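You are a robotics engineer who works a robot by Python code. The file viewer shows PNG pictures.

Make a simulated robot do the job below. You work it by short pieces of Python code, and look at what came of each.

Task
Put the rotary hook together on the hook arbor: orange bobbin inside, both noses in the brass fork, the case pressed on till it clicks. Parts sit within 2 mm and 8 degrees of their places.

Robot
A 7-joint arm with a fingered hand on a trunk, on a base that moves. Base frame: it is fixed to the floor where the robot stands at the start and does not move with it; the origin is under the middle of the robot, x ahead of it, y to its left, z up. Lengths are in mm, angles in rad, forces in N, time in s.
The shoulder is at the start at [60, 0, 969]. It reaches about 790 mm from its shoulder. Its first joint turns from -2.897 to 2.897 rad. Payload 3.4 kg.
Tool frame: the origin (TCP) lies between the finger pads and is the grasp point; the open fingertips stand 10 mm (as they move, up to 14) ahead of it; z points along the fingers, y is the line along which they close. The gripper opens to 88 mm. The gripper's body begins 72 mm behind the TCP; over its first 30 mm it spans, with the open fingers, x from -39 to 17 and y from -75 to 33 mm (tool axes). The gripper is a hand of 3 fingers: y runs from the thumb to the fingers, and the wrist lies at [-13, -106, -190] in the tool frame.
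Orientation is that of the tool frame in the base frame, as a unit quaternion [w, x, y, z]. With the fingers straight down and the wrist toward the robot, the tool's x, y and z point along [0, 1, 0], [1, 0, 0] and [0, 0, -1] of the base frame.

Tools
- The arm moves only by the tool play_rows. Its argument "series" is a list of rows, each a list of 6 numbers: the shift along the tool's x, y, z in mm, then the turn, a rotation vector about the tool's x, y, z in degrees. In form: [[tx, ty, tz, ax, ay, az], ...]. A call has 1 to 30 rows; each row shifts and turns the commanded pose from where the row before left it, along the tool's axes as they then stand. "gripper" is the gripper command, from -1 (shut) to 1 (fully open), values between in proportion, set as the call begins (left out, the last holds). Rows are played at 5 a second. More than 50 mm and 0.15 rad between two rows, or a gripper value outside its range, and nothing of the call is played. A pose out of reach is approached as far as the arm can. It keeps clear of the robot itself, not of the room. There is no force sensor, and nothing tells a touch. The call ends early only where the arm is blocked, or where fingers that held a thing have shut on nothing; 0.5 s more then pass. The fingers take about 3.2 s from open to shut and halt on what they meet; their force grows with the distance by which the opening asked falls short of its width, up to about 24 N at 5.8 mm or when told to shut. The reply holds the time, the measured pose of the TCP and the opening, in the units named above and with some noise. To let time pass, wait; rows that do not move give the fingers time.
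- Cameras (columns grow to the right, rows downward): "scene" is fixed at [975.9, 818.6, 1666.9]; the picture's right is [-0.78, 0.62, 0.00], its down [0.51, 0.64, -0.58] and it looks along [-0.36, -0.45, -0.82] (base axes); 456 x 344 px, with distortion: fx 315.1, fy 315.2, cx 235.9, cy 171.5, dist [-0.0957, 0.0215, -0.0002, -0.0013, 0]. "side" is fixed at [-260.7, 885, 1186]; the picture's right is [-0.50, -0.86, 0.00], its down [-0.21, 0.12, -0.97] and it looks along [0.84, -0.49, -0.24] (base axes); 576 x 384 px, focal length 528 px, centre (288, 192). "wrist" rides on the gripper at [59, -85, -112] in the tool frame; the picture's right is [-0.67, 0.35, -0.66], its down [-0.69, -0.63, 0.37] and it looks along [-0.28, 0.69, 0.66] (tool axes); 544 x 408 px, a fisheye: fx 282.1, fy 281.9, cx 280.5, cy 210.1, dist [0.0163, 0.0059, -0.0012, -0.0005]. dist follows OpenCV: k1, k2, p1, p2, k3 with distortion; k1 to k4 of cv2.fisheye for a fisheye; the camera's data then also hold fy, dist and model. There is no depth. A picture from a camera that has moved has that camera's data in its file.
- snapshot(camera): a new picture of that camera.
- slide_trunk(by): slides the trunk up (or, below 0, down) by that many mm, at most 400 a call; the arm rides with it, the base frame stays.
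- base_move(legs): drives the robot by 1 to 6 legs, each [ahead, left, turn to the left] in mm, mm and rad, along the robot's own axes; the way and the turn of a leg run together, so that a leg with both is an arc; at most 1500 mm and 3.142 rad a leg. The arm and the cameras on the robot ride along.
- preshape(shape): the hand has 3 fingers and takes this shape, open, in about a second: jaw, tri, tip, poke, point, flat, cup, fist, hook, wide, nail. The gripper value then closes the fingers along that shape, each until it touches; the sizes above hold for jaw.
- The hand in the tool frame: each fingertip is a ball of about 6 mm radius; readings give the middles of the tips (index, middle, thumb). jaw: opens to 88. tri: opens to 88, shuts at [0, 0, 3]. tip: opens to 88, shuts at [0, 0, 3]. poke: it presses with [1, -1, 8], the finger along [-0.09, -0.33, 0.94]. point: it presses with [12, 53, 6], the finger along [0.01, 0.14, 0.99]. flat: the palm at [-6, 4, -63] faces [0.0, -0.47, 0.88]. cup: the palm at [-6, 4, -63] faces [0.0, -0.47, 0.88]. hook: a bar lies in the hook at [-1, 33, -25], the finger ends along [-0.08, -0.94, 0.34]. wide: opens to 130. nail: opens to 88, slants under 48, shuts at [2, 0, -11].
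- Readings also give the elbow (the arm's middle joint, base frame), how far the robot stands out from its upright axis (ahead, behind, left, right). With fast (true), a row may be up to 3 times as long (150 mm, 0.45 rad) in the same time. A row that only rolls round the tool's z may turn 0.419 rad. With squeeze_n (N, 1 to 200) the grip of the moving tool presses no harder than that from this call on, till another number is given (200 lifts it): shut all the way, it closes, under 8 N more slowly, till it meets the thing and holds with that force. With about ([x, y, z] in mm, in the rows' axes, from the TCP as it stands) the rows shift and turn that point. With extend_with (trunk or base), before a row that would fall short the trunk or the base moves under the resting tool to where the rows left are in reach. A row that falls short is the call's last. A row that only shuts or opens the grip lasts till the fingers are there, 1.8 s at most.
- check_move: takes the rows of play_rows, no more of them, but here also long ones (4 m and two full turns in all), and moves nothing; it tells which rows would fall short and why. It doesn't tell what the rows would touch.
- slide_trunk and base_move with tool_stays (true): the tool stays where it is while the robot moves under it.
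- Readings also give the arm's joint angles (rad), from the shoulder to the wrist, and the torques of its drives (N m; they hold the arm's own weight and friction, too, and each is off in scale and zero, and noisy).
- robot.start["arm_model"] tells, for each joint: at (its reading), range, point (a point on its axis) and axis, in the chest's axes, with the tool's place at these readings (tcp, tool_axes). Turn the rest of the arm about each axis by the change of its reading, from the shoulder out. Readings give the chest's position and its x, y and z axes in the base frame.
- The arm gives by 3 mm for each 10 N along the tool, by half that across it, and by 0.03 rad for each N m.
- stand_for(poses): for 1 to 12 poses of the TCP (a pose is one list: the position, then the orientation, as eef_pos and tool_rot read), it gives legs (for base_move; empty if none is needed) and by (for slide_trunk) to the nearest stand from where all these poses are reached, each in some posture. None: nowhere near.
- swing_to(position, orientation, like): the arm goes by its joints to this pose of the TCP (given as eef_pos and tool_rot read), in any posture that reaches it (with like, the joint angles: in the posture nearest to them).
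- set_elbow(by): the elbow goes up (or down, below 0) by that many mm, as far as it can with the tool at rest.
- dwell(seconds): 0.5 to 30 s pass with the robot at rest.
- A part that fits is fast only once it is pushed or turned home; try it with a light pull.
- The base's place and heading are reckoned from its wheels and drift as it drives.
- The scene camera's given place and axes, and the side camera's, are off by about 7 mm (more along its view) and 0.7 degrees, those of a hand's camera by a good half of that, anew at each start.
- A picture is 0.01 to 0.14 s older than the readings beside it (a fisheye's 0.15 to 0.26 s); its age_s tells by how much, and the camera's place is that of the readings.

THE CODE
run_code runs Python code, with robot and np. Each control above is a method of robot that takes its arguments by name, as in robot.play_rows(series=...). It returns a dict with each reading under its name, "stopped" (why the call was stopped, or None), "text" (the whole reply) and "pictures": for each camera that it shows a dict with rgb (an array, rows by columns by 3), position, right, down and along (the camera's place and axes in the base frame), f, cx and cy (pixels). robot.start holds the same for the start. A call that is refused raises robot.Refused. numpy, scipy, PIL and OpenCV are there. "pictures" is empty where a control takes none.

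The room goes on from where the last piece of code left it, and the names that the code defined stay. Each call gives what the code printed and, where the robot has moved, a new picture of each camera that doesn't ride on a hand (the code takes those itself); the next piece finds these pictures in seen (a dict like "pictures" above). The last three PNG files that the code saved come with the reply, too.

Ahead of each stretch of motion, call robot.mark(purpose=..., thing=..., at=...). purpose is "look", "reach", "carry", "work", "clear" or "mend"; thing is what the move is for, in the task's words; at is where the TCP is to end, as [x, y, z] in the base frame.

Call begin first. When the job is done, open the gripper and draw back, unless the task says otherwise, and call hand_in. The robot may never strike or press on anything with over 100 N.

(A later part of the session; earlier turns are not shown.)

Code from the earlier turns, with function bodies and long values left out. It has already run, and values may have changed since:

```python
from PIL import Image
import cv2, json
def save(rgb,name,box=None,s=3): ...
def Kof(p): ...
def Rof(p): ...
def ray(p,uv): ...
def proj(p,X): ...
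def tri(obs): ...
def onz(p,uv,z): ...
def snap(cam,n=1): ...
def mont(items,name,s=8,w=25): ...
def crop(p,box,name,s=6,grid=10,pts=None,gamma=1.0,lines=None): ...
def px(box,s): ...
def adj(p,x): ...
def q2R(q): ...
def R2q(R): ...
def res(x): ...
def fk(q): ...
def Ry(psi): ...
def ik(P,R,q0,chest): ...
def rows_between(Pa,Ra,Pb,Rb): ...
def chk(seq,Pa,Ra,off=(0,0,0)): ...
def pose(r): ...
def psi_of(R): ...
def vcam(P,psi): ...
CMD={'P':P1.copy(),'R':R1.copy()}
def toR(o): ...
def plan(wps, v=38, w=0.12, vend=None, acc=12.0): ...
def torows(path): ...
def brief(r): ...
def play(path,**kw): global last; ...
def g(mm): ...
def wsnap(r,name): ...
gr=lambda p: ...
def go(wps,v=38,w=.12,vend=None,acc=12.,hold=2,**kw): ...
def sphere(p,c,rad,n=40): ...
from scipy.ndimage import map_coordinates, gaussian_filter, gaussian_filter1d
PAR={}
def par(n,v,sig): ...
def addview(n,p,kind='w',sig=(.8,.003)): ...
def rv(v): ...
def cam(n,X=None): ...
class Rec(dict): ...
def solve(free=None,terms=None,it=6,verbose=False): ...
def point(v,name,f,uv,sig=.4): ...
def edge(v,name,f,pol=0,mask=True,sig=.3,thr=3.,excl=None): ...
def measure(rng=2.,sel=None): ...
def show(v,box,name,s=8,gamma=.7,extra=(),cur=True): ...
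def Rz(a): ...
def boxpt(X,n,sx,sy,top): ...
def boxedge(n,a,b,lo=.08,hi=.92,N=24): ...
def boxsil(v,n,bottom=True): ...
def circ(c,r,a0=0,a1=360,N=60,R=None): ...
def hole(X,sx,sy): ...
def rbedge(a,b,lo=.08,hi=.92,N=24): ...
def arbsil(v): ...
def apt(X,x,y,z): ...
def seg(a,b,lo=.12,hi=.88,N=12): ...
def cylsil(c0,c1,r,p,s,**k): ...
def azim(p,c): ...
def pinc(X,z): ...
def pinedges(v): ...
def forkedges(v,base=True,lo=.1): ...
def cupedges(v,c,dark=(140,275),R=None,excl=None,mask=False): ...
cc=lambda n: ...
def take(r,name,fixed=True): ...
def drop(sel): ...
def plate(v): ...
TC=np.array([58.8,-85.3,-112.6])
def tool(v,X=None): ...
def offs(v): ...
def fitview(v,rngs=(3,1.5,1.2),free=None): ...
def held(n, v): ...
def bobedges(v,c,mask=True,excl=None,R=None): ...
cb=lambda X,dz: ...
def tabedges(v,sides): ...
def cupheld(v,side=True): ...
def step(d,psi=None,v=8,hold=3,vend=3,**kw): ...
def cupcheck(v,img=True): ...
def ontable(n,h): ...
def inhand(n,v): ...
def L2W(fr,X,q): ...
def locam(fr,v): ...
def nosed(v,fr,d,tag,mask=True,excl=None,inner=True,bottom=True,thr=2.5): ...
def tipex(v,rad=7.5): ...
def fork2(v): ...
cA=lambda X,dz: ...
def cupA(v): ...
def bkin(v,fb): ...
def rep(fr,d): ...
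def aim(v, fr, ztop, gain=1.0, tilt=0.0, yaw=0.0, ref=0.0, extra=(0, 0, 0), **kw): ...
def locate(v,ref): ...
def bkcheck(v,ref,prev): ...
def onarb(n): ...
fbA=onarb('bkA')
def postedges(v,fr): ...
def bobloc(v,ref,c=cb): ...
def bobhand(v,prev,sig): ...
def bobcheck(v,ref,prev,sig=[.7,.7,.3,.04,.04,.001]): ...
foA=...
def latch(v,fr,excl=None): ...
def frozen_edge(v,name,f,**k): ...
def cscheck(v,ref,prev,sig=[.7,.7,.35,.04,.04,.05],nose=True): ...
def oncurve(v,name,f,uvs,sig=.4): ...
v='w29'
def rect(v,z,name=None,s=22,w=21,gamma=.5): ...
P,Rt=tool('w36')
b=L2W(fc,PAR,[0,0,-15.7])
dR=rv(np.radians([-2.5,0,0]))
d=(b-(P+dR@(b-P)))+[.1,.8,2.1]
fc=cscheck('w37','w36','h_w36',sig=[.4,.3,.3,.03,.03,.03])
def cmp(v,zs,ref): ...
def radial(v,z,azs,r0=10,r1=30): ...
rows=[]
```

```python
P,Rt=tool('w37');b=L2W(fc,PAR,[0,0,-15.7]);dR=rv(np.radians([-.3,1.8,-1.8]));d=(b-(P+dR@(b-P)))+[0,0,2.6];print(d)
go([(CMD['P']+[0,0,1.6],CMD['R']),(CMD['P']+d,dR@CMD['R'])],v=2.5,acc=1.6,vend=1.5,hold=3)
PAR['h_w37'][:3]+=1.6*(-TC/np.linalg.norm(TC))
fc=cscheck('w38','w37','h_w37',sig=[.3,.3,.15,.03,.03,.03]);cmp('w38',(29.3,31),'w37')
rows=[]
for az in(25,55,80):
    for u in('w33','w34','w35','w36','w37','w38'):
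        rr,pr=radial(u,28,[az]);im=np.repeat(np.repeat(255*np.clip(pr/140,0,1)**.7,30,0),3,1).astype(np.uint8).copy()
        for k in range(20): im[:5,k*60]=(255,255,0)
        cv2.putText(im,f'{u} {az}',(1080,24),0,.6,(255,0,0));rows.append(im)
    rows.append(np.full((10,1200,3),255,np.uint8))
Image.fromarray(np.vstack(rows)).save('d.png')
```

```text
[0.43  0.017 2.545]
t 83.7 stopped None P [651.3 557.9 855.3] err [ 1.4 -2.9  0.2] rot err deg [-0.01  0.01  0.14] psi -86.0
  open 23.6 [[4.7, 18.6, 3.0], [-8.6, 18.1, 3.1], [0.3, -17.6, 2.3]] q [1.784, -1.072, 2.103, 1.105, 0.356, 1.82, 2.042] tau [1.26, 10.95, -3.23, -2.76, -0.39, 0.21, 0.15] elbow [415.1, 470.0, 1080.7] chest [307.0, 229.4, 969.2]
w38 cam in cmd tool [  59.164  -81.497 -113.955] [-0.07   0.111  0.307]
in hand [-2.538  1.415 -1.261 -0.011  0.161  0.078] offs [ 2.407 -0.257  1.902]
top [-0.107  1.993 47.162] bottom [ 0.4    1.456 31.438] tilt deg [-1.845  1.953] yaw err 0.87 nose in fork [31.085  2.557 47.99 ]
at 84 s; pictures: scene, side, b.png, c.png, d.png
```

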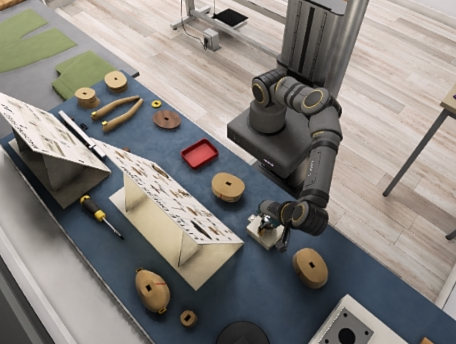

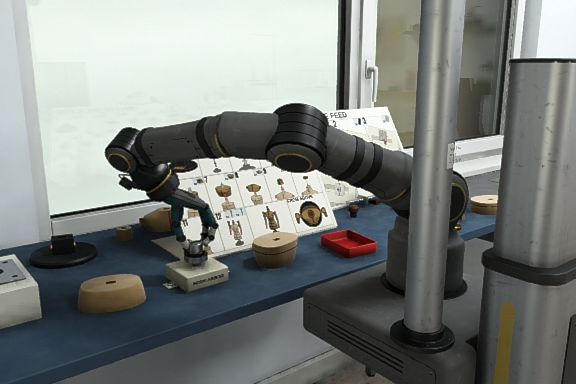

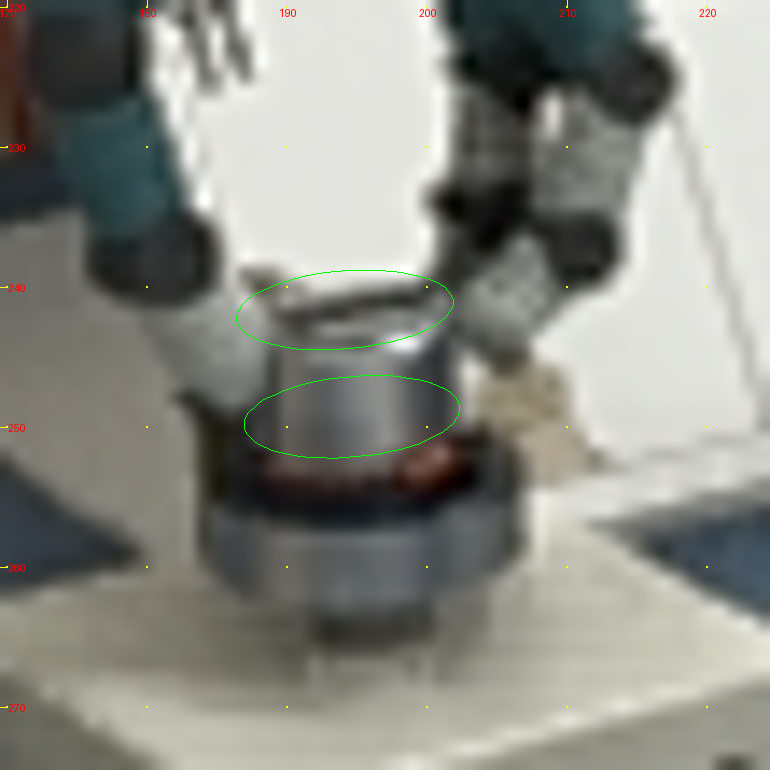

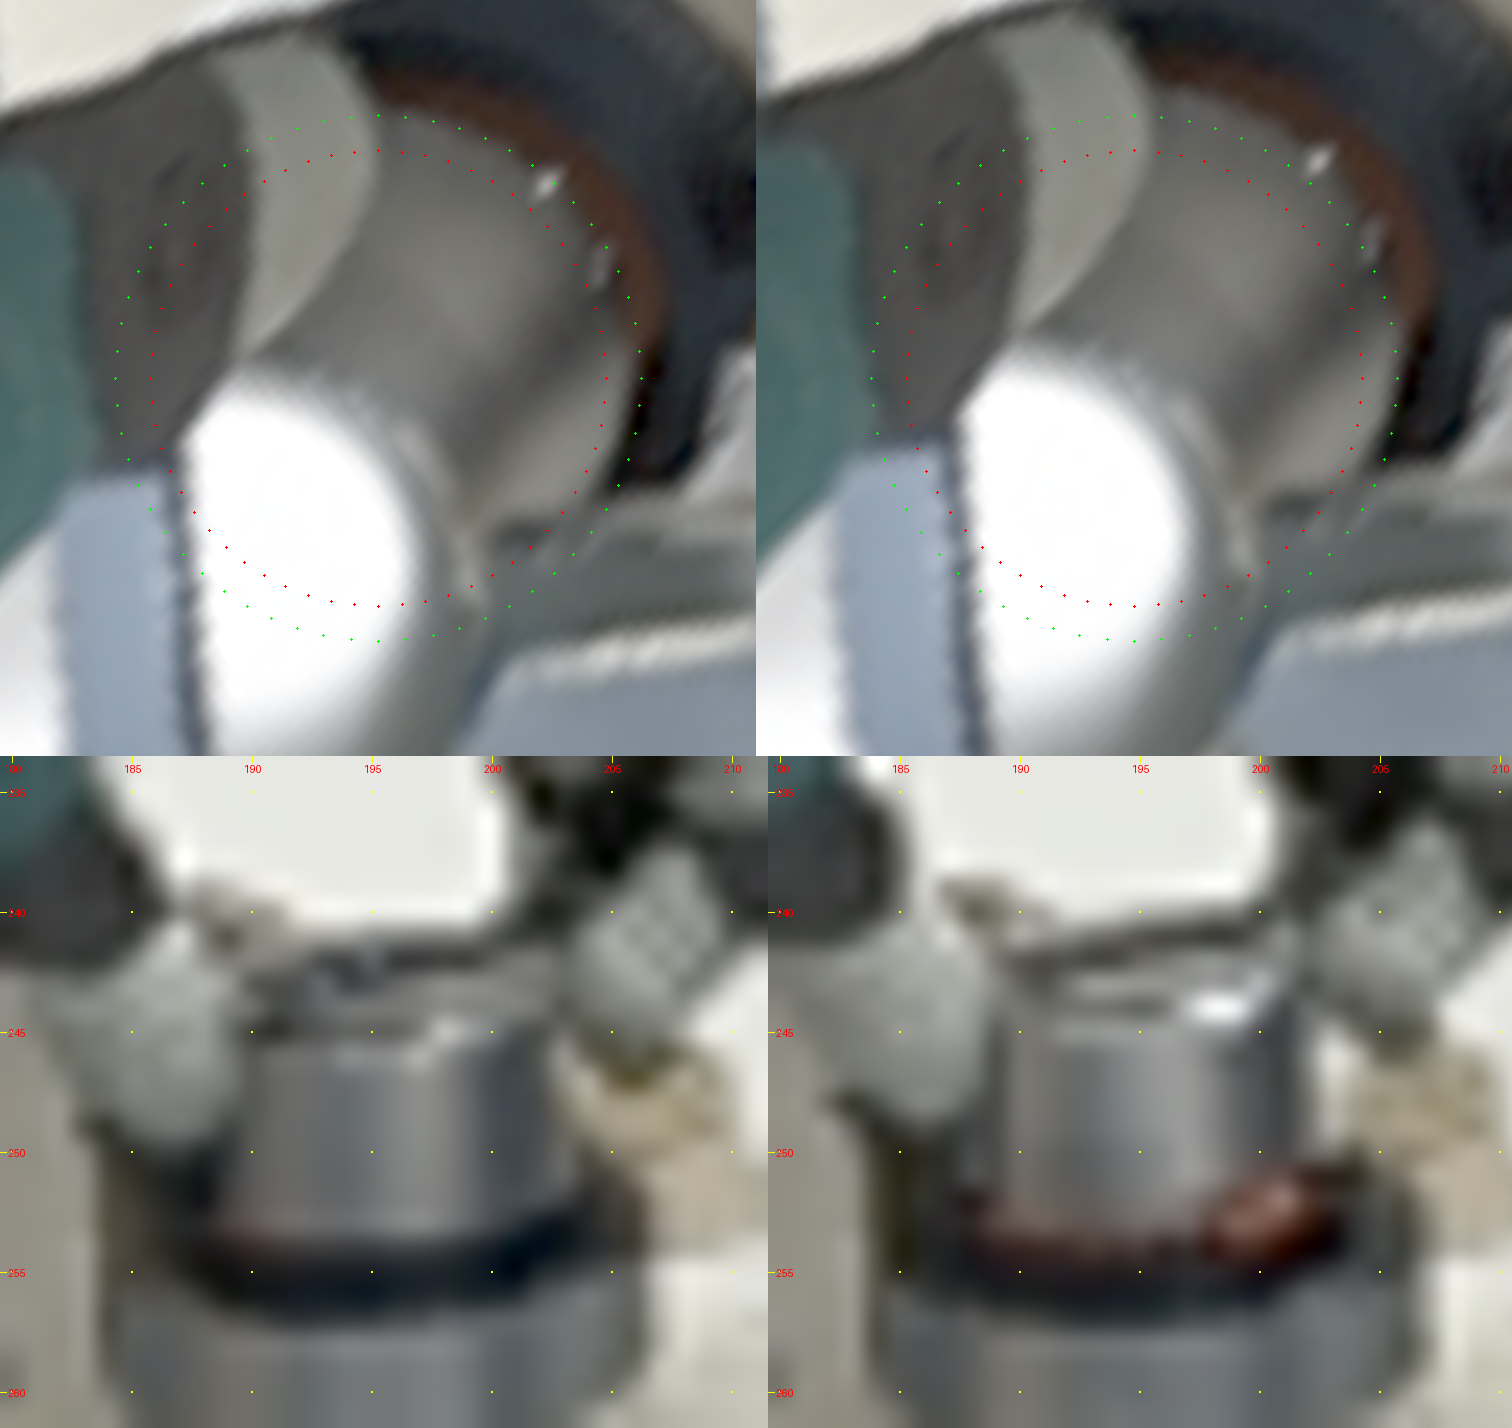

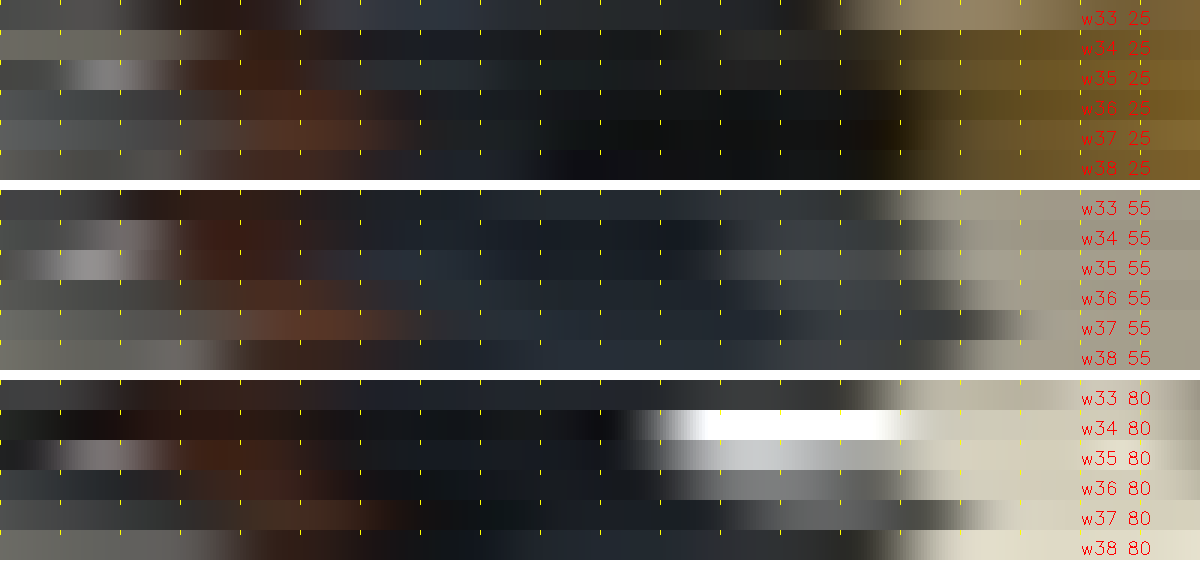

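```python
robot.mark(purpose='carry',thing='bobbin case',at=[float(x) for x in pinc(PAR,38)])
step([.1,-.35,-1.5],v=1.5,hold=3);fc=cscheck('w39','w38','h_w38',sig=[.3,.3,.15,.02,.02,.03]);cmp('w39',(29.3,30),'w38');print(tool('w38')[0]-pinc(PAR,0),tool('w39')[0]-pinc(PAR,0))
```

```text
t 85.6 stopped None P [649.7 558.1 854.4] err [-0.3 -2.3  0.8] rot err deg [-0.01  0.01  0.14] psi -86.0
  open 22.8 [[4.5, 17.1, 3.8], [-10.1, 16.8, 3.8], [-1.2, -19.4, 3.5]] q [1.782, -1.073, 2.103, 1.11, 0.356, 1.817, 2.042] tau [0.78, 11.72, -3.5, -2.26, -0.5, 0.13, 0.1] elbow [415.1, 470.0, 1080.7] chest [307.0, 229.4, 969.2]
w39 cam in cmd tool [  58.18   -80.924 -113.421] [-0.058  0.039  0.202]
in hand [-3.113  1.042 -1.268  0.008  0.187  0.068] offs [ 2.511 -0.578  1.462]
top [-0.502  1.657 45.29 ] bottom [ 0.419  1.455 29.577] tilt deg [-3.351  0.735] yaw err 0.21 nose in fork [30.613  1.919 47.03 ]
[ 2.025  3.487 45.545] [ 2.229  2.816 43.605]
at 86 s; pictures: scene, side, a.png, b.png, c.png
```

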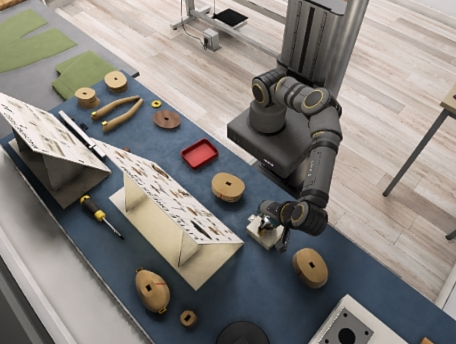

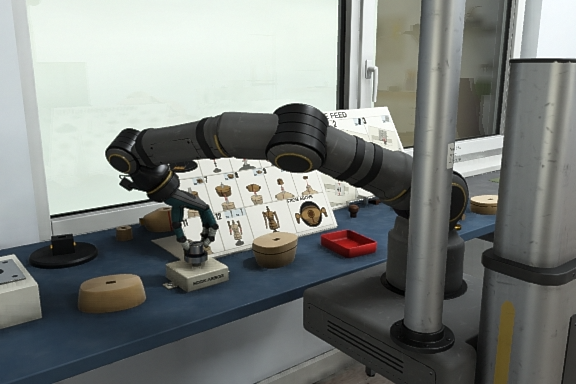

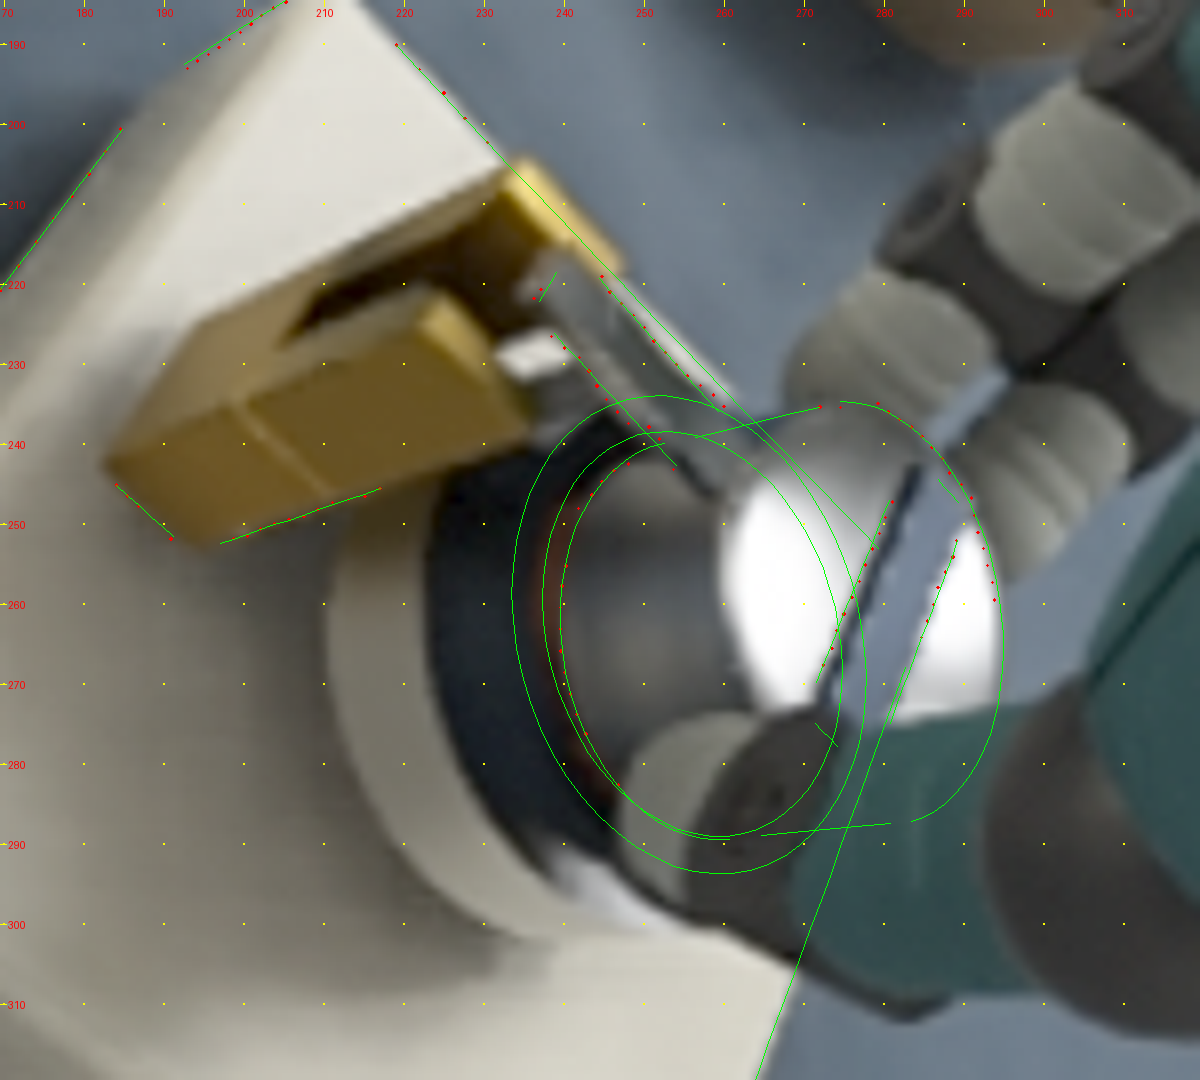

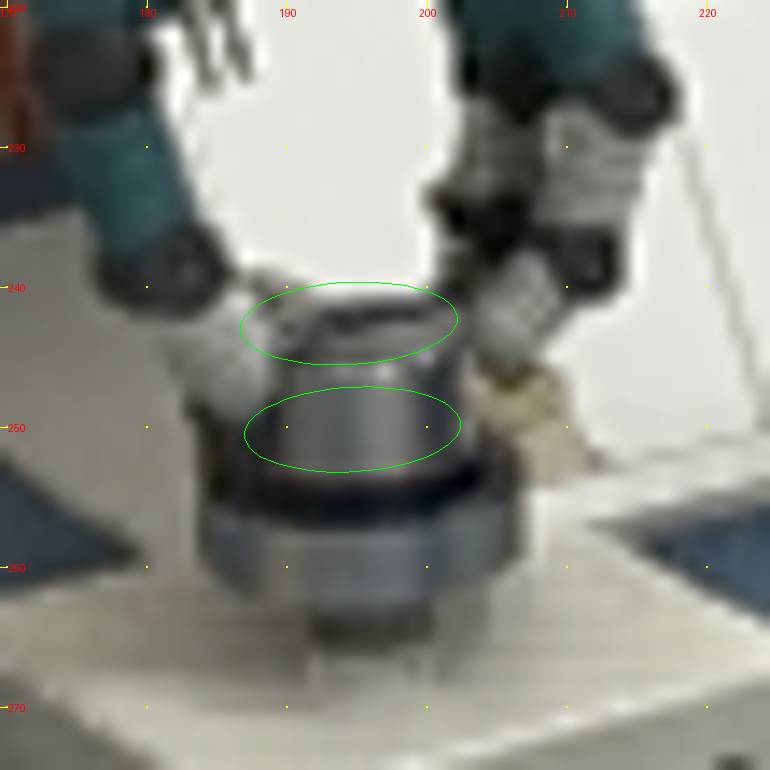

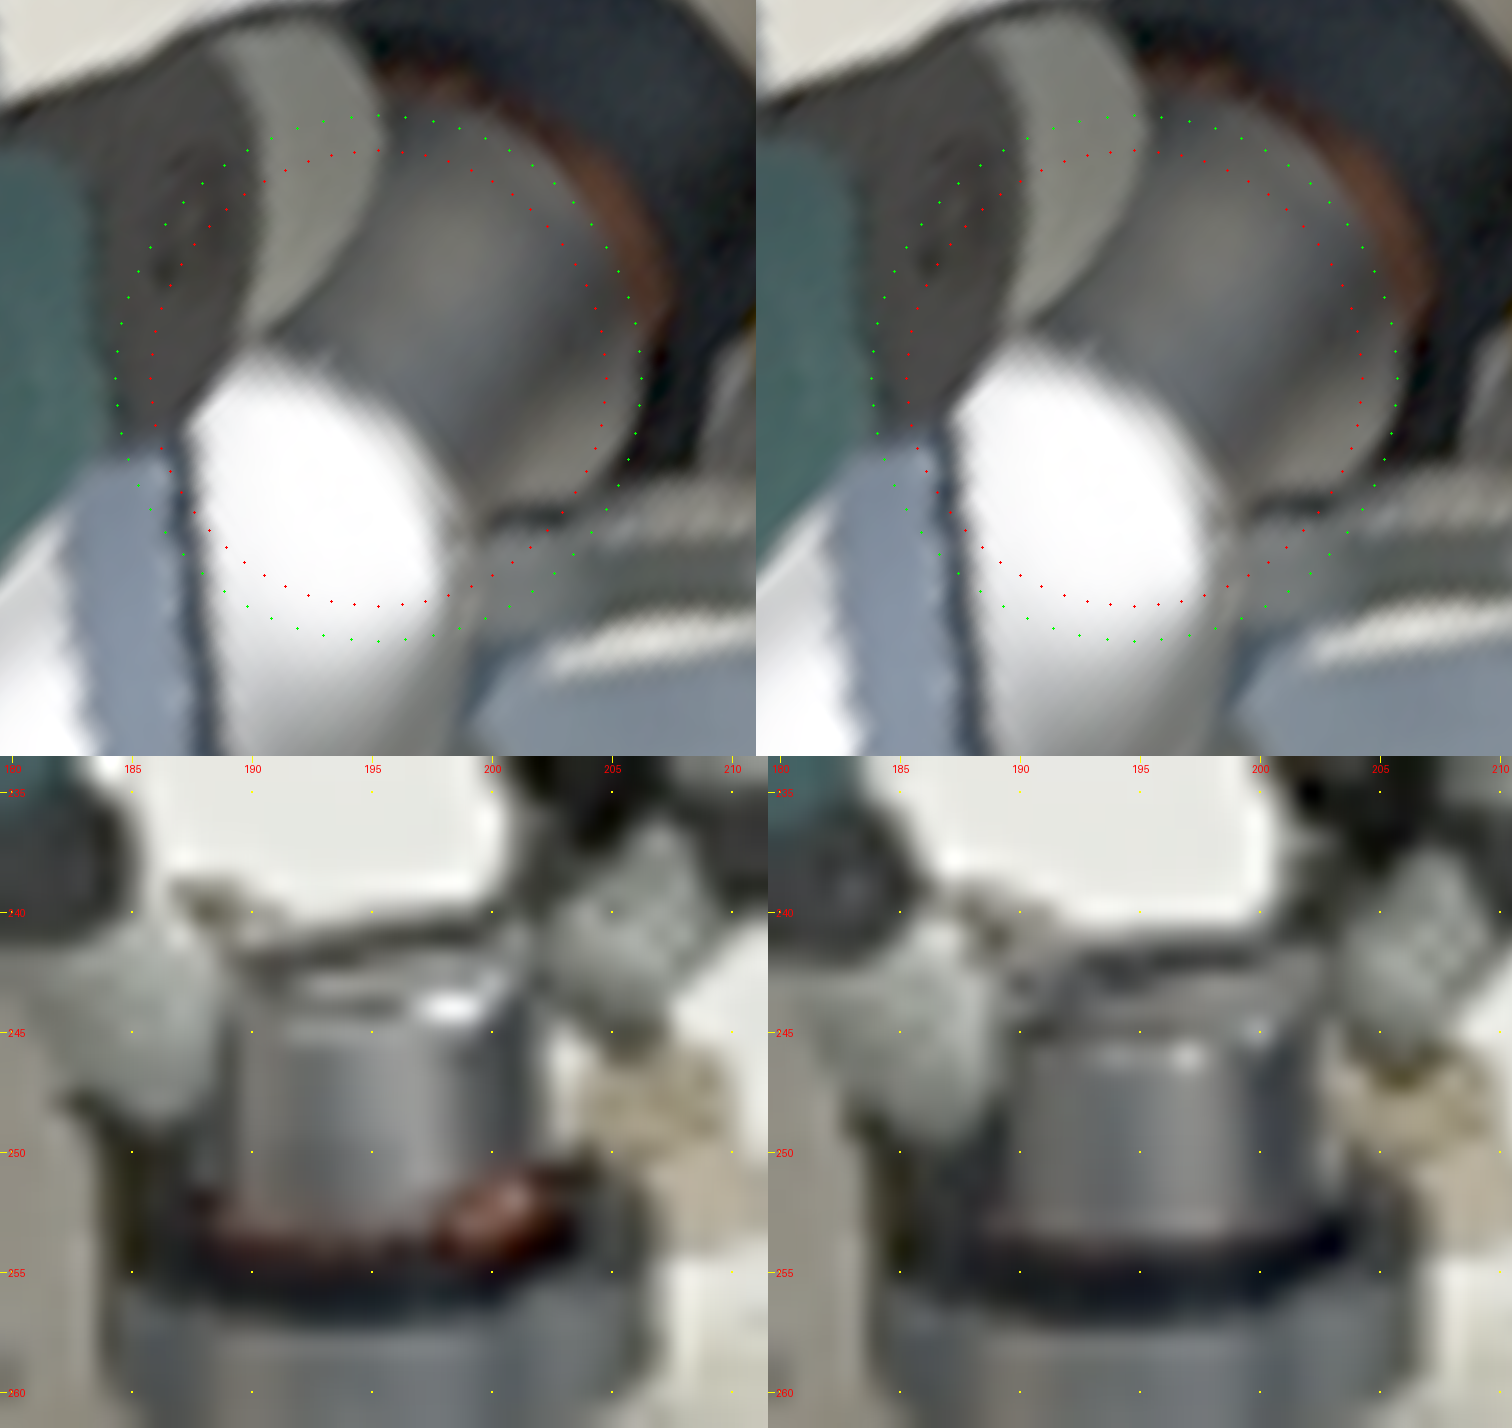

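```python
P=CMD['P'];R_=CMD['R'];play([(P+[.15,0,.5],R_),(P+[.85,.15,.5],R_)]+[(P+[.85,.15,.5],R_)]*3)
fc=cscheck('w40','w39','h_w39',sig=[.3,.3,.15,.02,.02,.03]);cmp('w40',(28,29.3),'w39');print(tool('w39')[0]-pinc(PAR,0),tool('w40')[0]-pinc(PAR,0))
def strips(us):
    rows=[]
    for az in(20,50,80):
        for u in us:
            rr,pr=radial(u,28,[az]);im=np.repeat(np.repeat(255*np.clip(pr/110,0,1)**.7,30,0),3,1).astype(np.uint8).copy()
            for k in range(20): im[:5,k*60]=(255,255,0)
            cv2.putText(im,f'{u} {az}',(1080,24),0,.6,(255,0,0));rows.append(im)
        rows.append(np.full((10,1200,3),255,np.uint8))
    Image.fromarray(np.vstack(rows)).save('d.png')
strips(('w35','w36','w38','w39','w40'))
```

```text
t 86.7 stopped None P [652.8 557.1 854.4] err [ 1.9 -3.5  0.3] rot err deg [-0.01  0.01  0.14] psi -86.0
  open 22.8 [[4.5, 17.1, 3.8], [-10.1, 16.8, 3.8], [-1.2, -19.4, 3.5]] q [1.787, -1.075, 2.101, 1.107, 0.356, 1.817, 2.039] tau [0.91, 11.45, -3.18, -2.77, -0.42, 0.2, 0.17] elbow [415.9, 471.8, 1079.3] chest [307.0, 229.4, 969.2]
w40 cam in cmd tool [  58.74   -80.94  -113.388] [-0.115  0.065  0.236]
in hand [-3.165  0.88  -1.226 -0.002  0.187  0.088] offs [ 3.533 -1.9    1.446]
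top [ 1.305  0.641 45.738] bottom [ 2.226  0.272 30.029] tilt deg [-3.351  1.343] yaw err 1.47 nose in fork [32.26   1.349 47.412]
[ 2.229  2.816 43.605] [ 4.101  1.644 44.089]
at 87 s; pictures: scene, side, b.png, c.png, d.png
```

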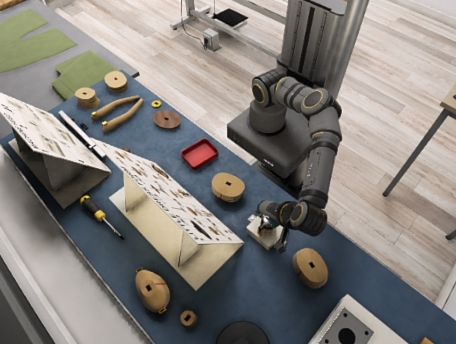

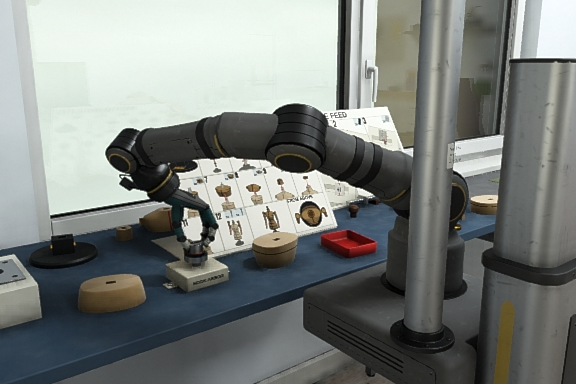

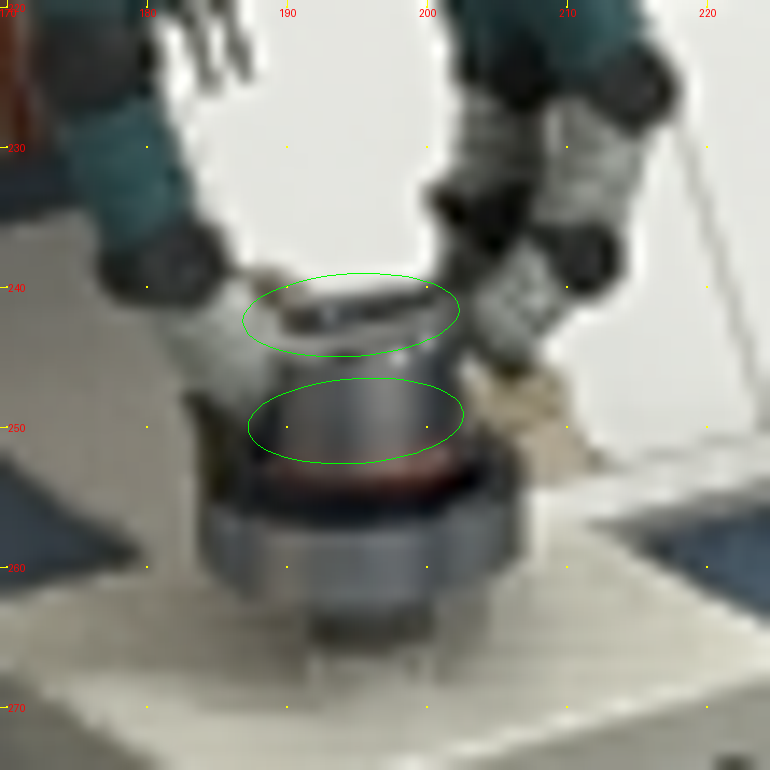

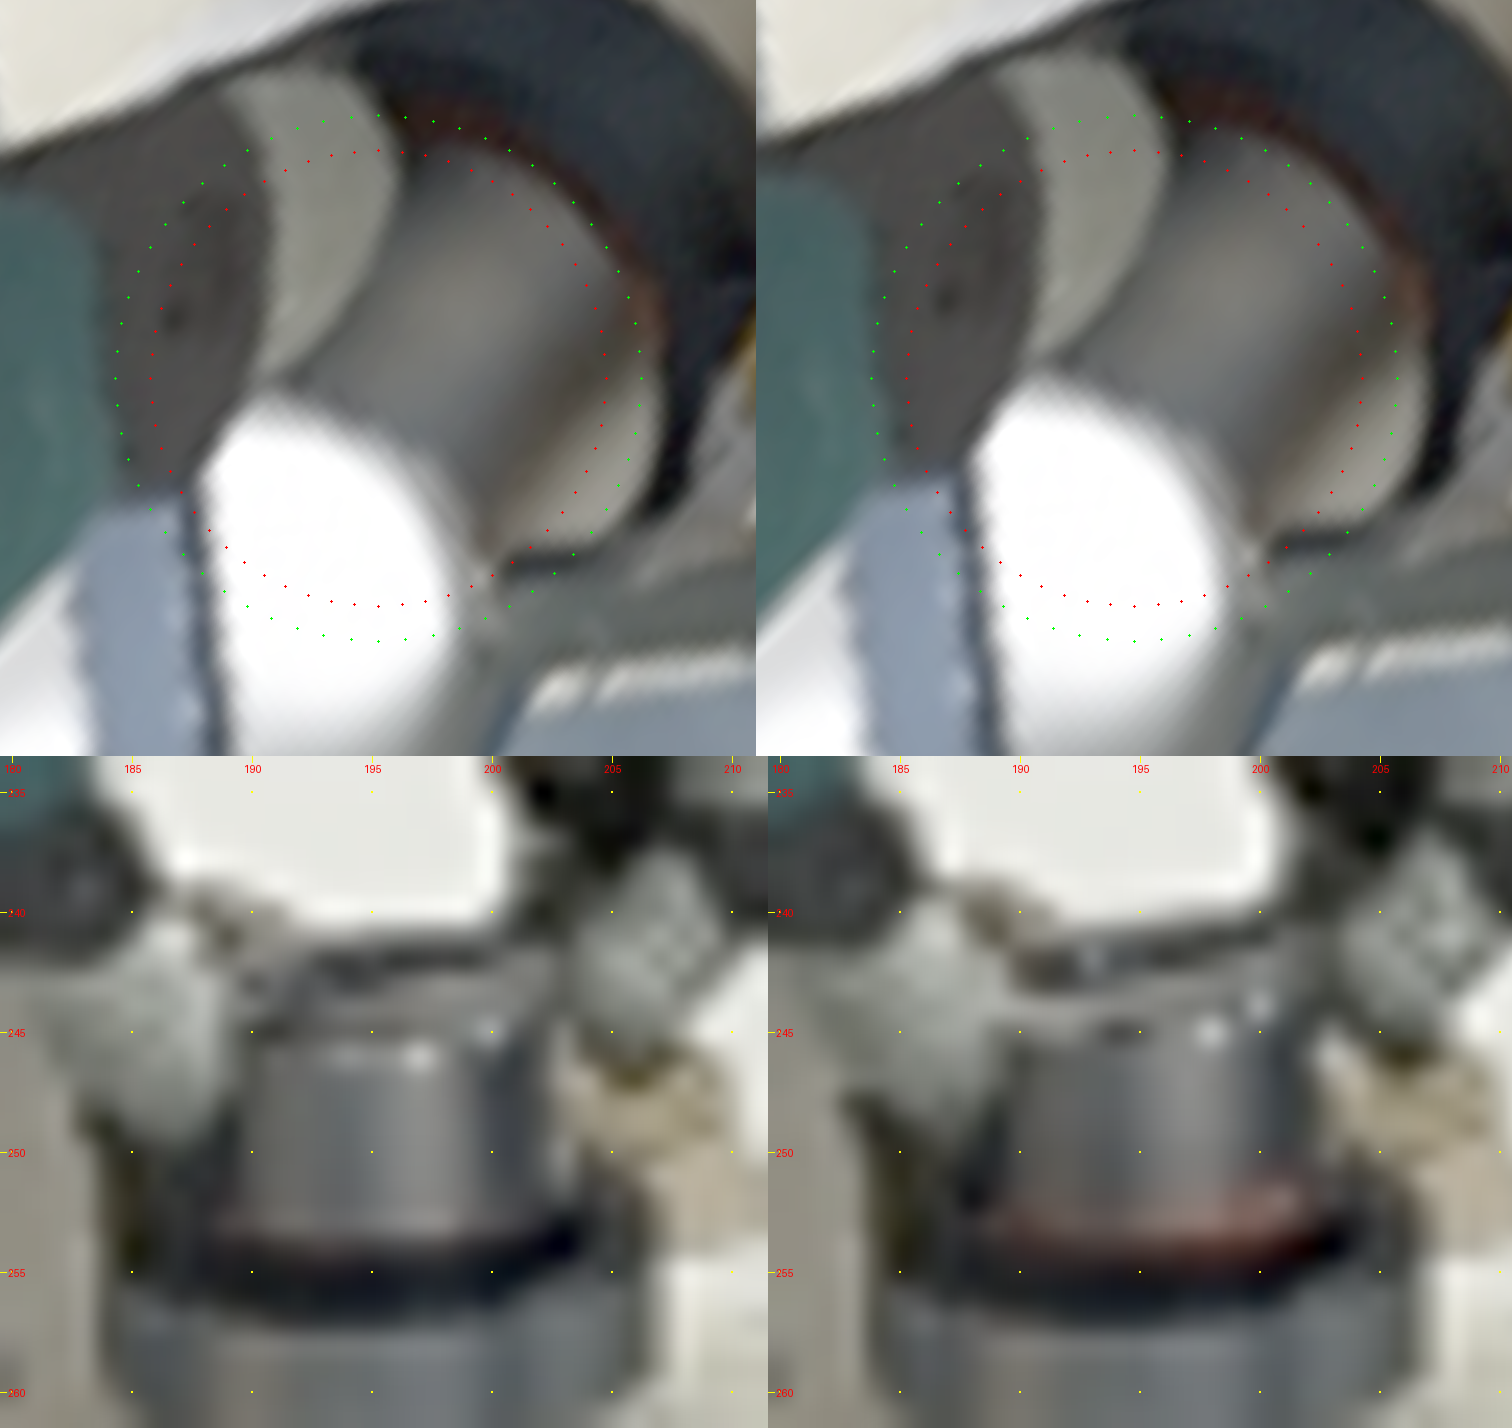

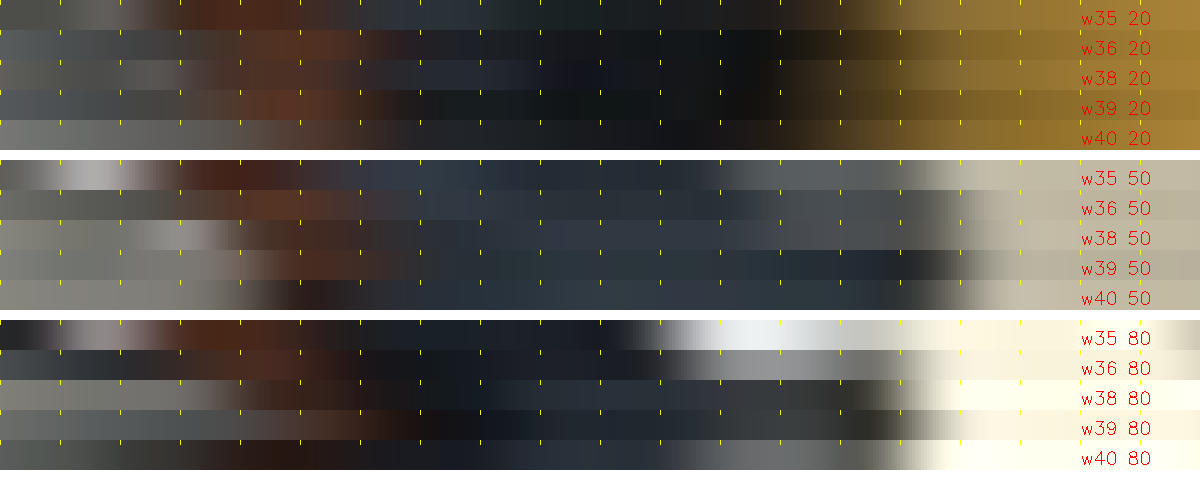

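```python
def creep(d,n,dR=None,hold=2,**kw):
    P=CMD['P'].copy();R_=CMD['R'].copy();s=(1-np.cos(np.pi*np.arange(1,n+1)/n))/2;w=np.zeros(3) if dR is None else np.radians(dR)
    path=[(P+np.array(d)*k,rv(w*k)@R_) for k in s];return play(path+[path[-1]]*hold,**kw)
creep([-1.4,.7,-.1],8)
fc=cscheck('w41','w40','h_w40',sig=[.3,.3,.15,.02,.02,.03]);cmp('w41',(28,29.3),'w40');print(tool('w40')[0]-pinc(PAR,0),tool('w41')[0]-pinc(PAR,0));strips(('w35','w38','w39','w40','w41'))
```

```text
t 88.8 stopped None P [648.8 557.4 855.9] err [-0.7 -3.9  1.9] rot err deg [-0.01  0.01  0.14] psi -86.0
  open 23.4 [[4.5, 17.1, 3.8], [-9.4, 17.2, 3.9], [-1.2, -19.4, 3.5]] q [1.778, -1.072, 2.1, 1.114, 0.356, 1.817, 2.04] tau [1.0, 11.15, -3.25, -2.89, -0.38, 0.22, 0.13] elbow [410.7, 469.5, 1081.8] chest [307.0, 229.4, 969.2]
w41 cam in cmd tool [  58.12   -80.581 -113.305] [0.001 0.039 0.22 ]
in hand [-2.986  1.119 -1.24   0.001  0.165  0.075] offs [ 2.287 -2.012  2.044]
top [-1.147  1.003 46.231] bottom [-0.577  0.682 30.503] tilt deg [-2.072  1.169] yaw err 0.61 nose in fork [29.916  1.579 47.248]
[ 4.101  1.644 44.089] [ 1.455  2.232 44.587]
at 89 s; pictures: scene, side, b.png, c.png, d.png
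```

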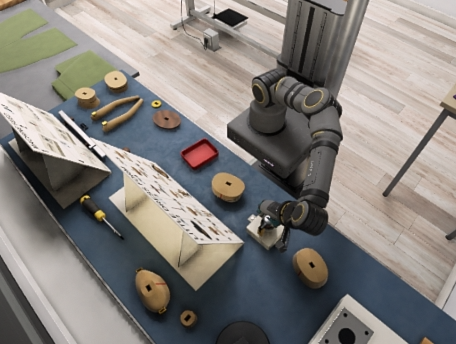

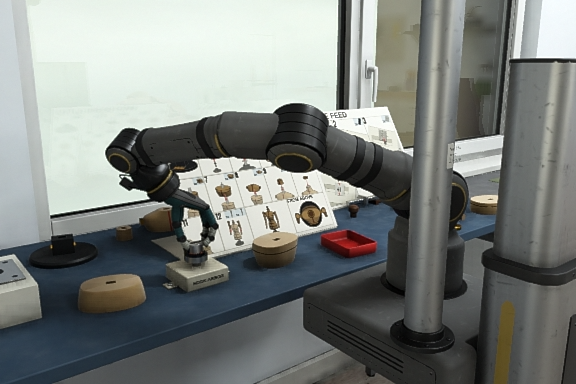

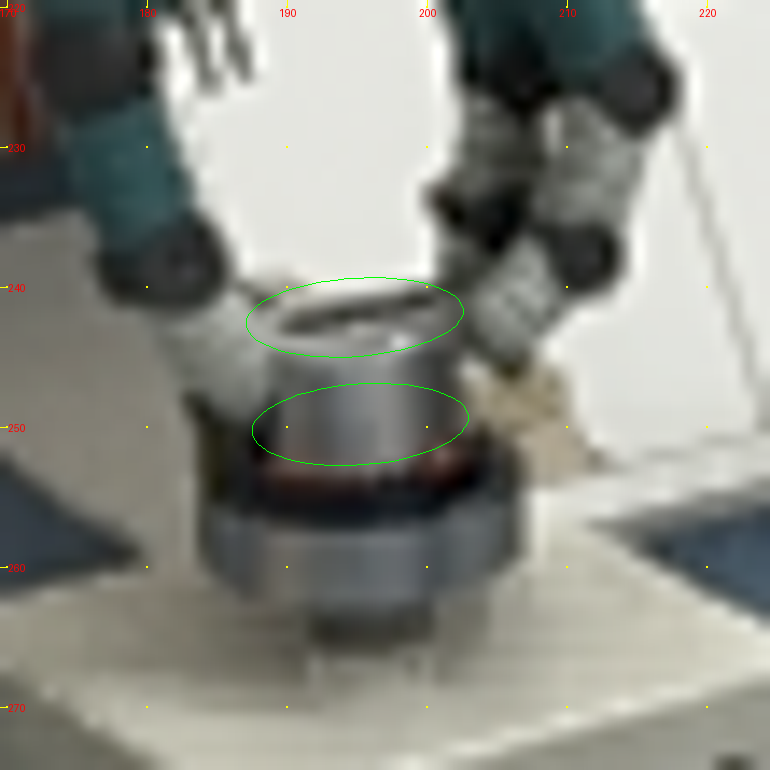

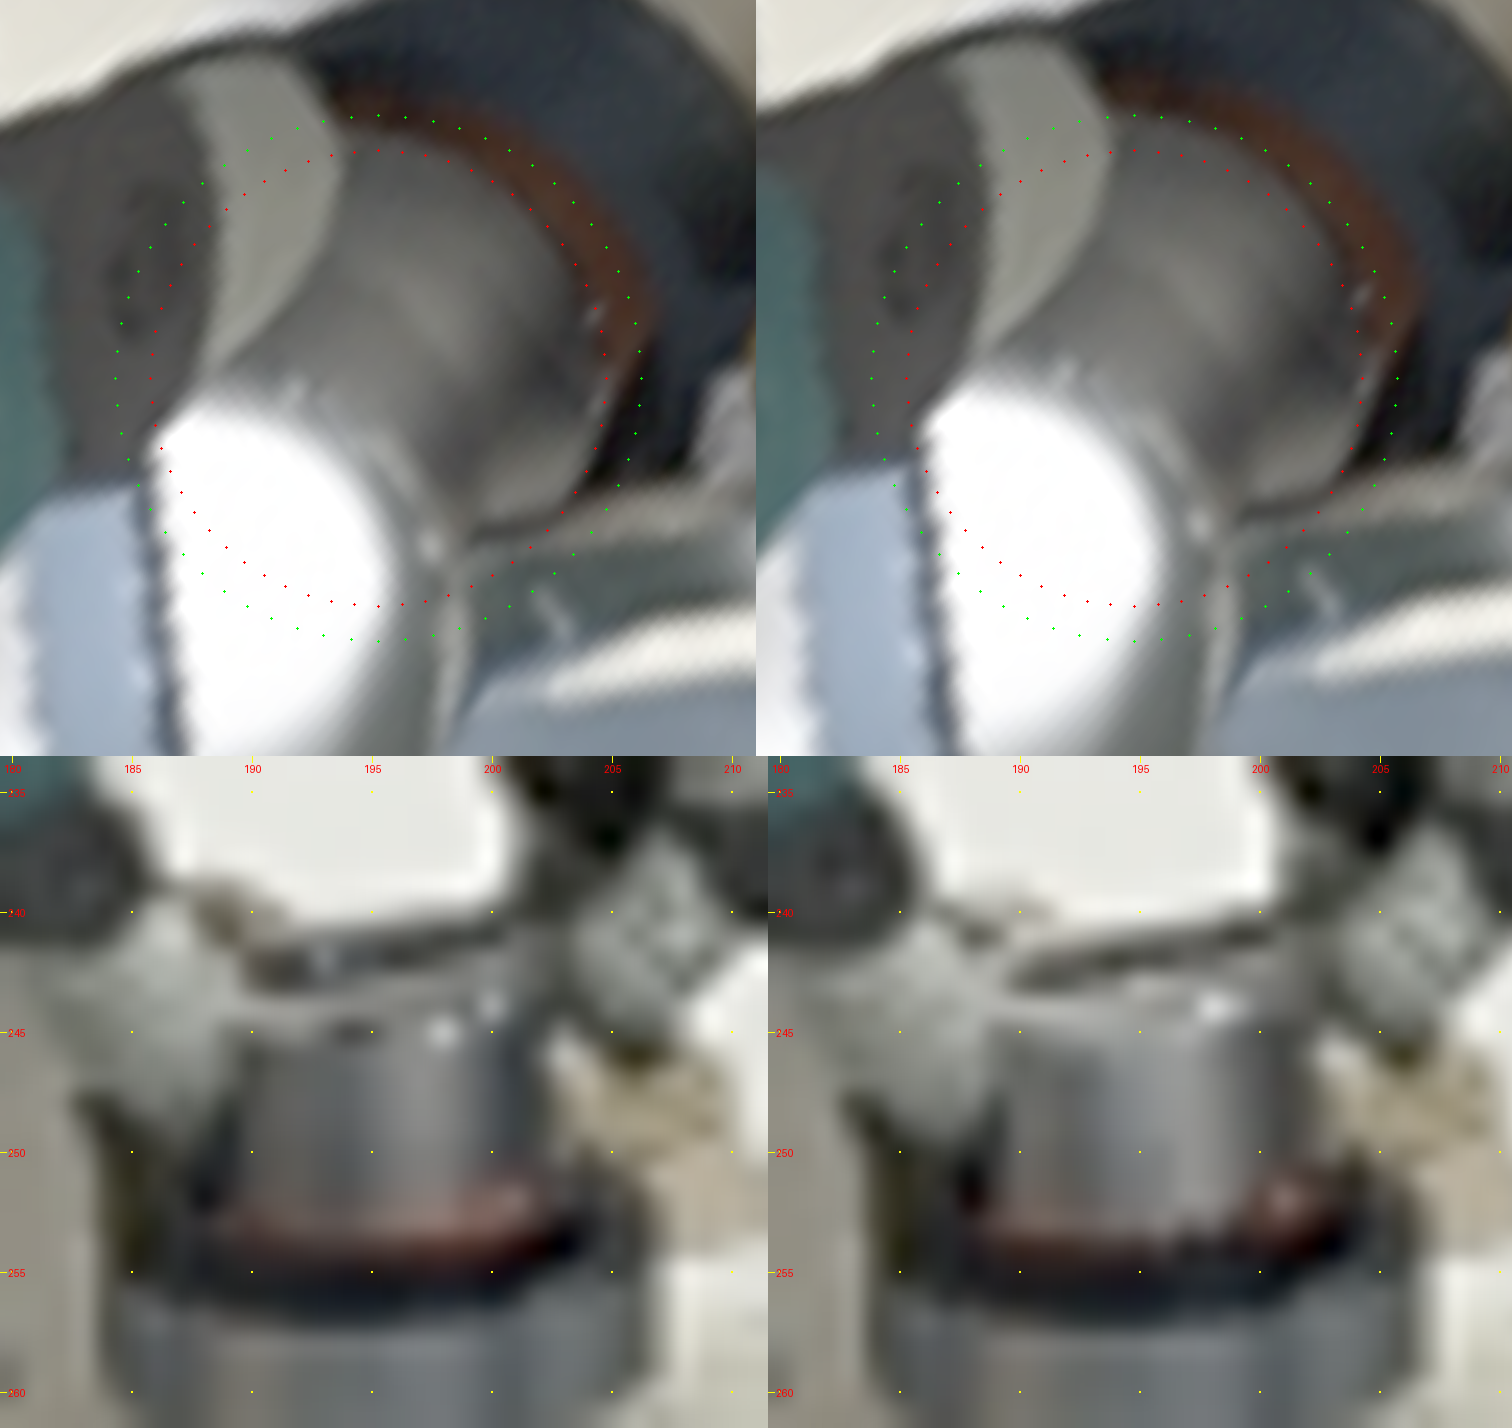

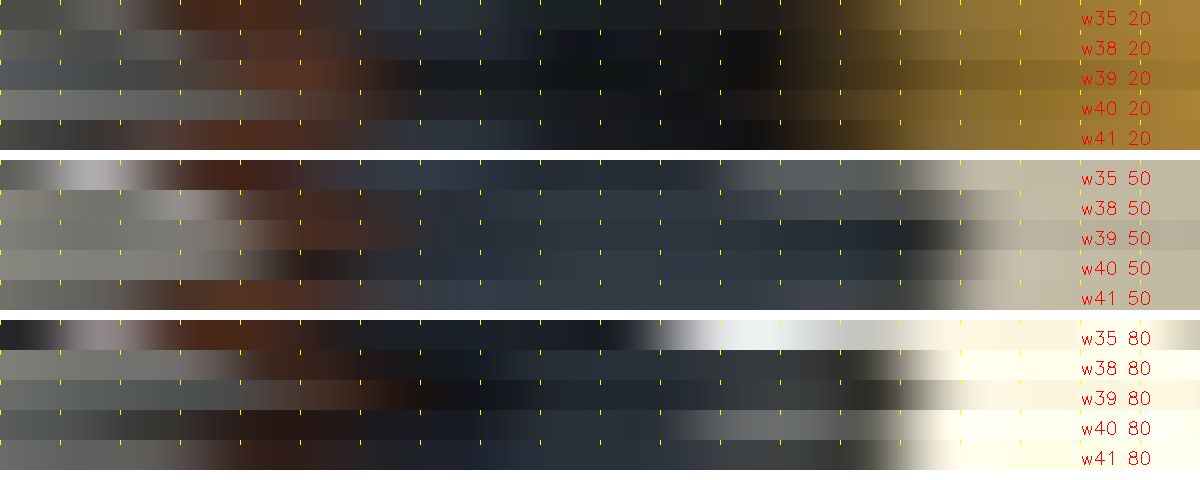

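```python
def partpath(v,fr,keys,pivot=15.7):
    # keys: (rows, shift of the part's bottom centre, turn in deg about base axes), all from the present pose
    P,Rt=tool(v);b=L2W(fr,PAR,[0,0,-pivot])-P;P0_,R0_=CMD['P'].copy(),CMD['R'].copy();d0=np.zeros(3);w0_=np.zeros(3);path=[]
    for n,d,w in keys:
        d=np.array(d,float);w=np.radians(w)
        for k in np.arange(1,n+1)/n:
            dR=rv(w0_+(w-w0_)*k);path.append((P0_+d0+(d-d0)*k+b-dR@b,dR@R0_))
        d0,w0_=d,w
    return path
w=[1.1,-2,-.5]
r=play(partpath('w41',fc,[(3,[-.2,-.3,-1.55],w),(1,[-.2,-.3,-1.55],w),(5,[2.1,-.4,-1.7],w),(3,[1.9,-.4,-3.3],w),(3,[1.9,-.4,-3.3],w)]))
fc=cscheck('w42','w41','h_w41',sig=[.4,.4,.3,.03,.04,.03]);cmp('w42',(28,29.3),'w41');print(tool('w42')[0]-pinc(PAR,0))
```

```text
t 91.9 stopped None P [650.8 558.9 850.3] err [-0.1 -1.7 -0.5] rot err deg [-0.16  0.09  0.14] psi -86.5
  open 24.4 [[4.5, 17.1, 3.8], [-9.4, 17.2, 3.9], [0.3, -19.1, 1.7]] q [1.756, -1.068, 2.086, 1.148, 0.367, 1.775, 2.065] tau [0.51, 11.83, -3.35, -2.52, -0.37, 0.11, 0.16] elbow [406.9, 471.4, 1082.5] chest [307.0, 229.4, 969.2]
w42 cam in cmd tool [  59.128  -80.907 -112.501] [-0.226  0.081  0.157]
in hand [-3.054  1.773 -1.243  0.032  0.087  0.063] offs [ 3.342 -0.55   1.697]
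top [ 1.235  1.123 42.58 ] bottom [ 1.084  1.453 26.843] tilt deg [ 0.547 -1.203] yaw err -0.81 nose in fork [32.307  0.603 42.365]
[ 3.93   3.007 41.034]
at 92 s; pictures: scene, side, a.png, b.png, c.png
```

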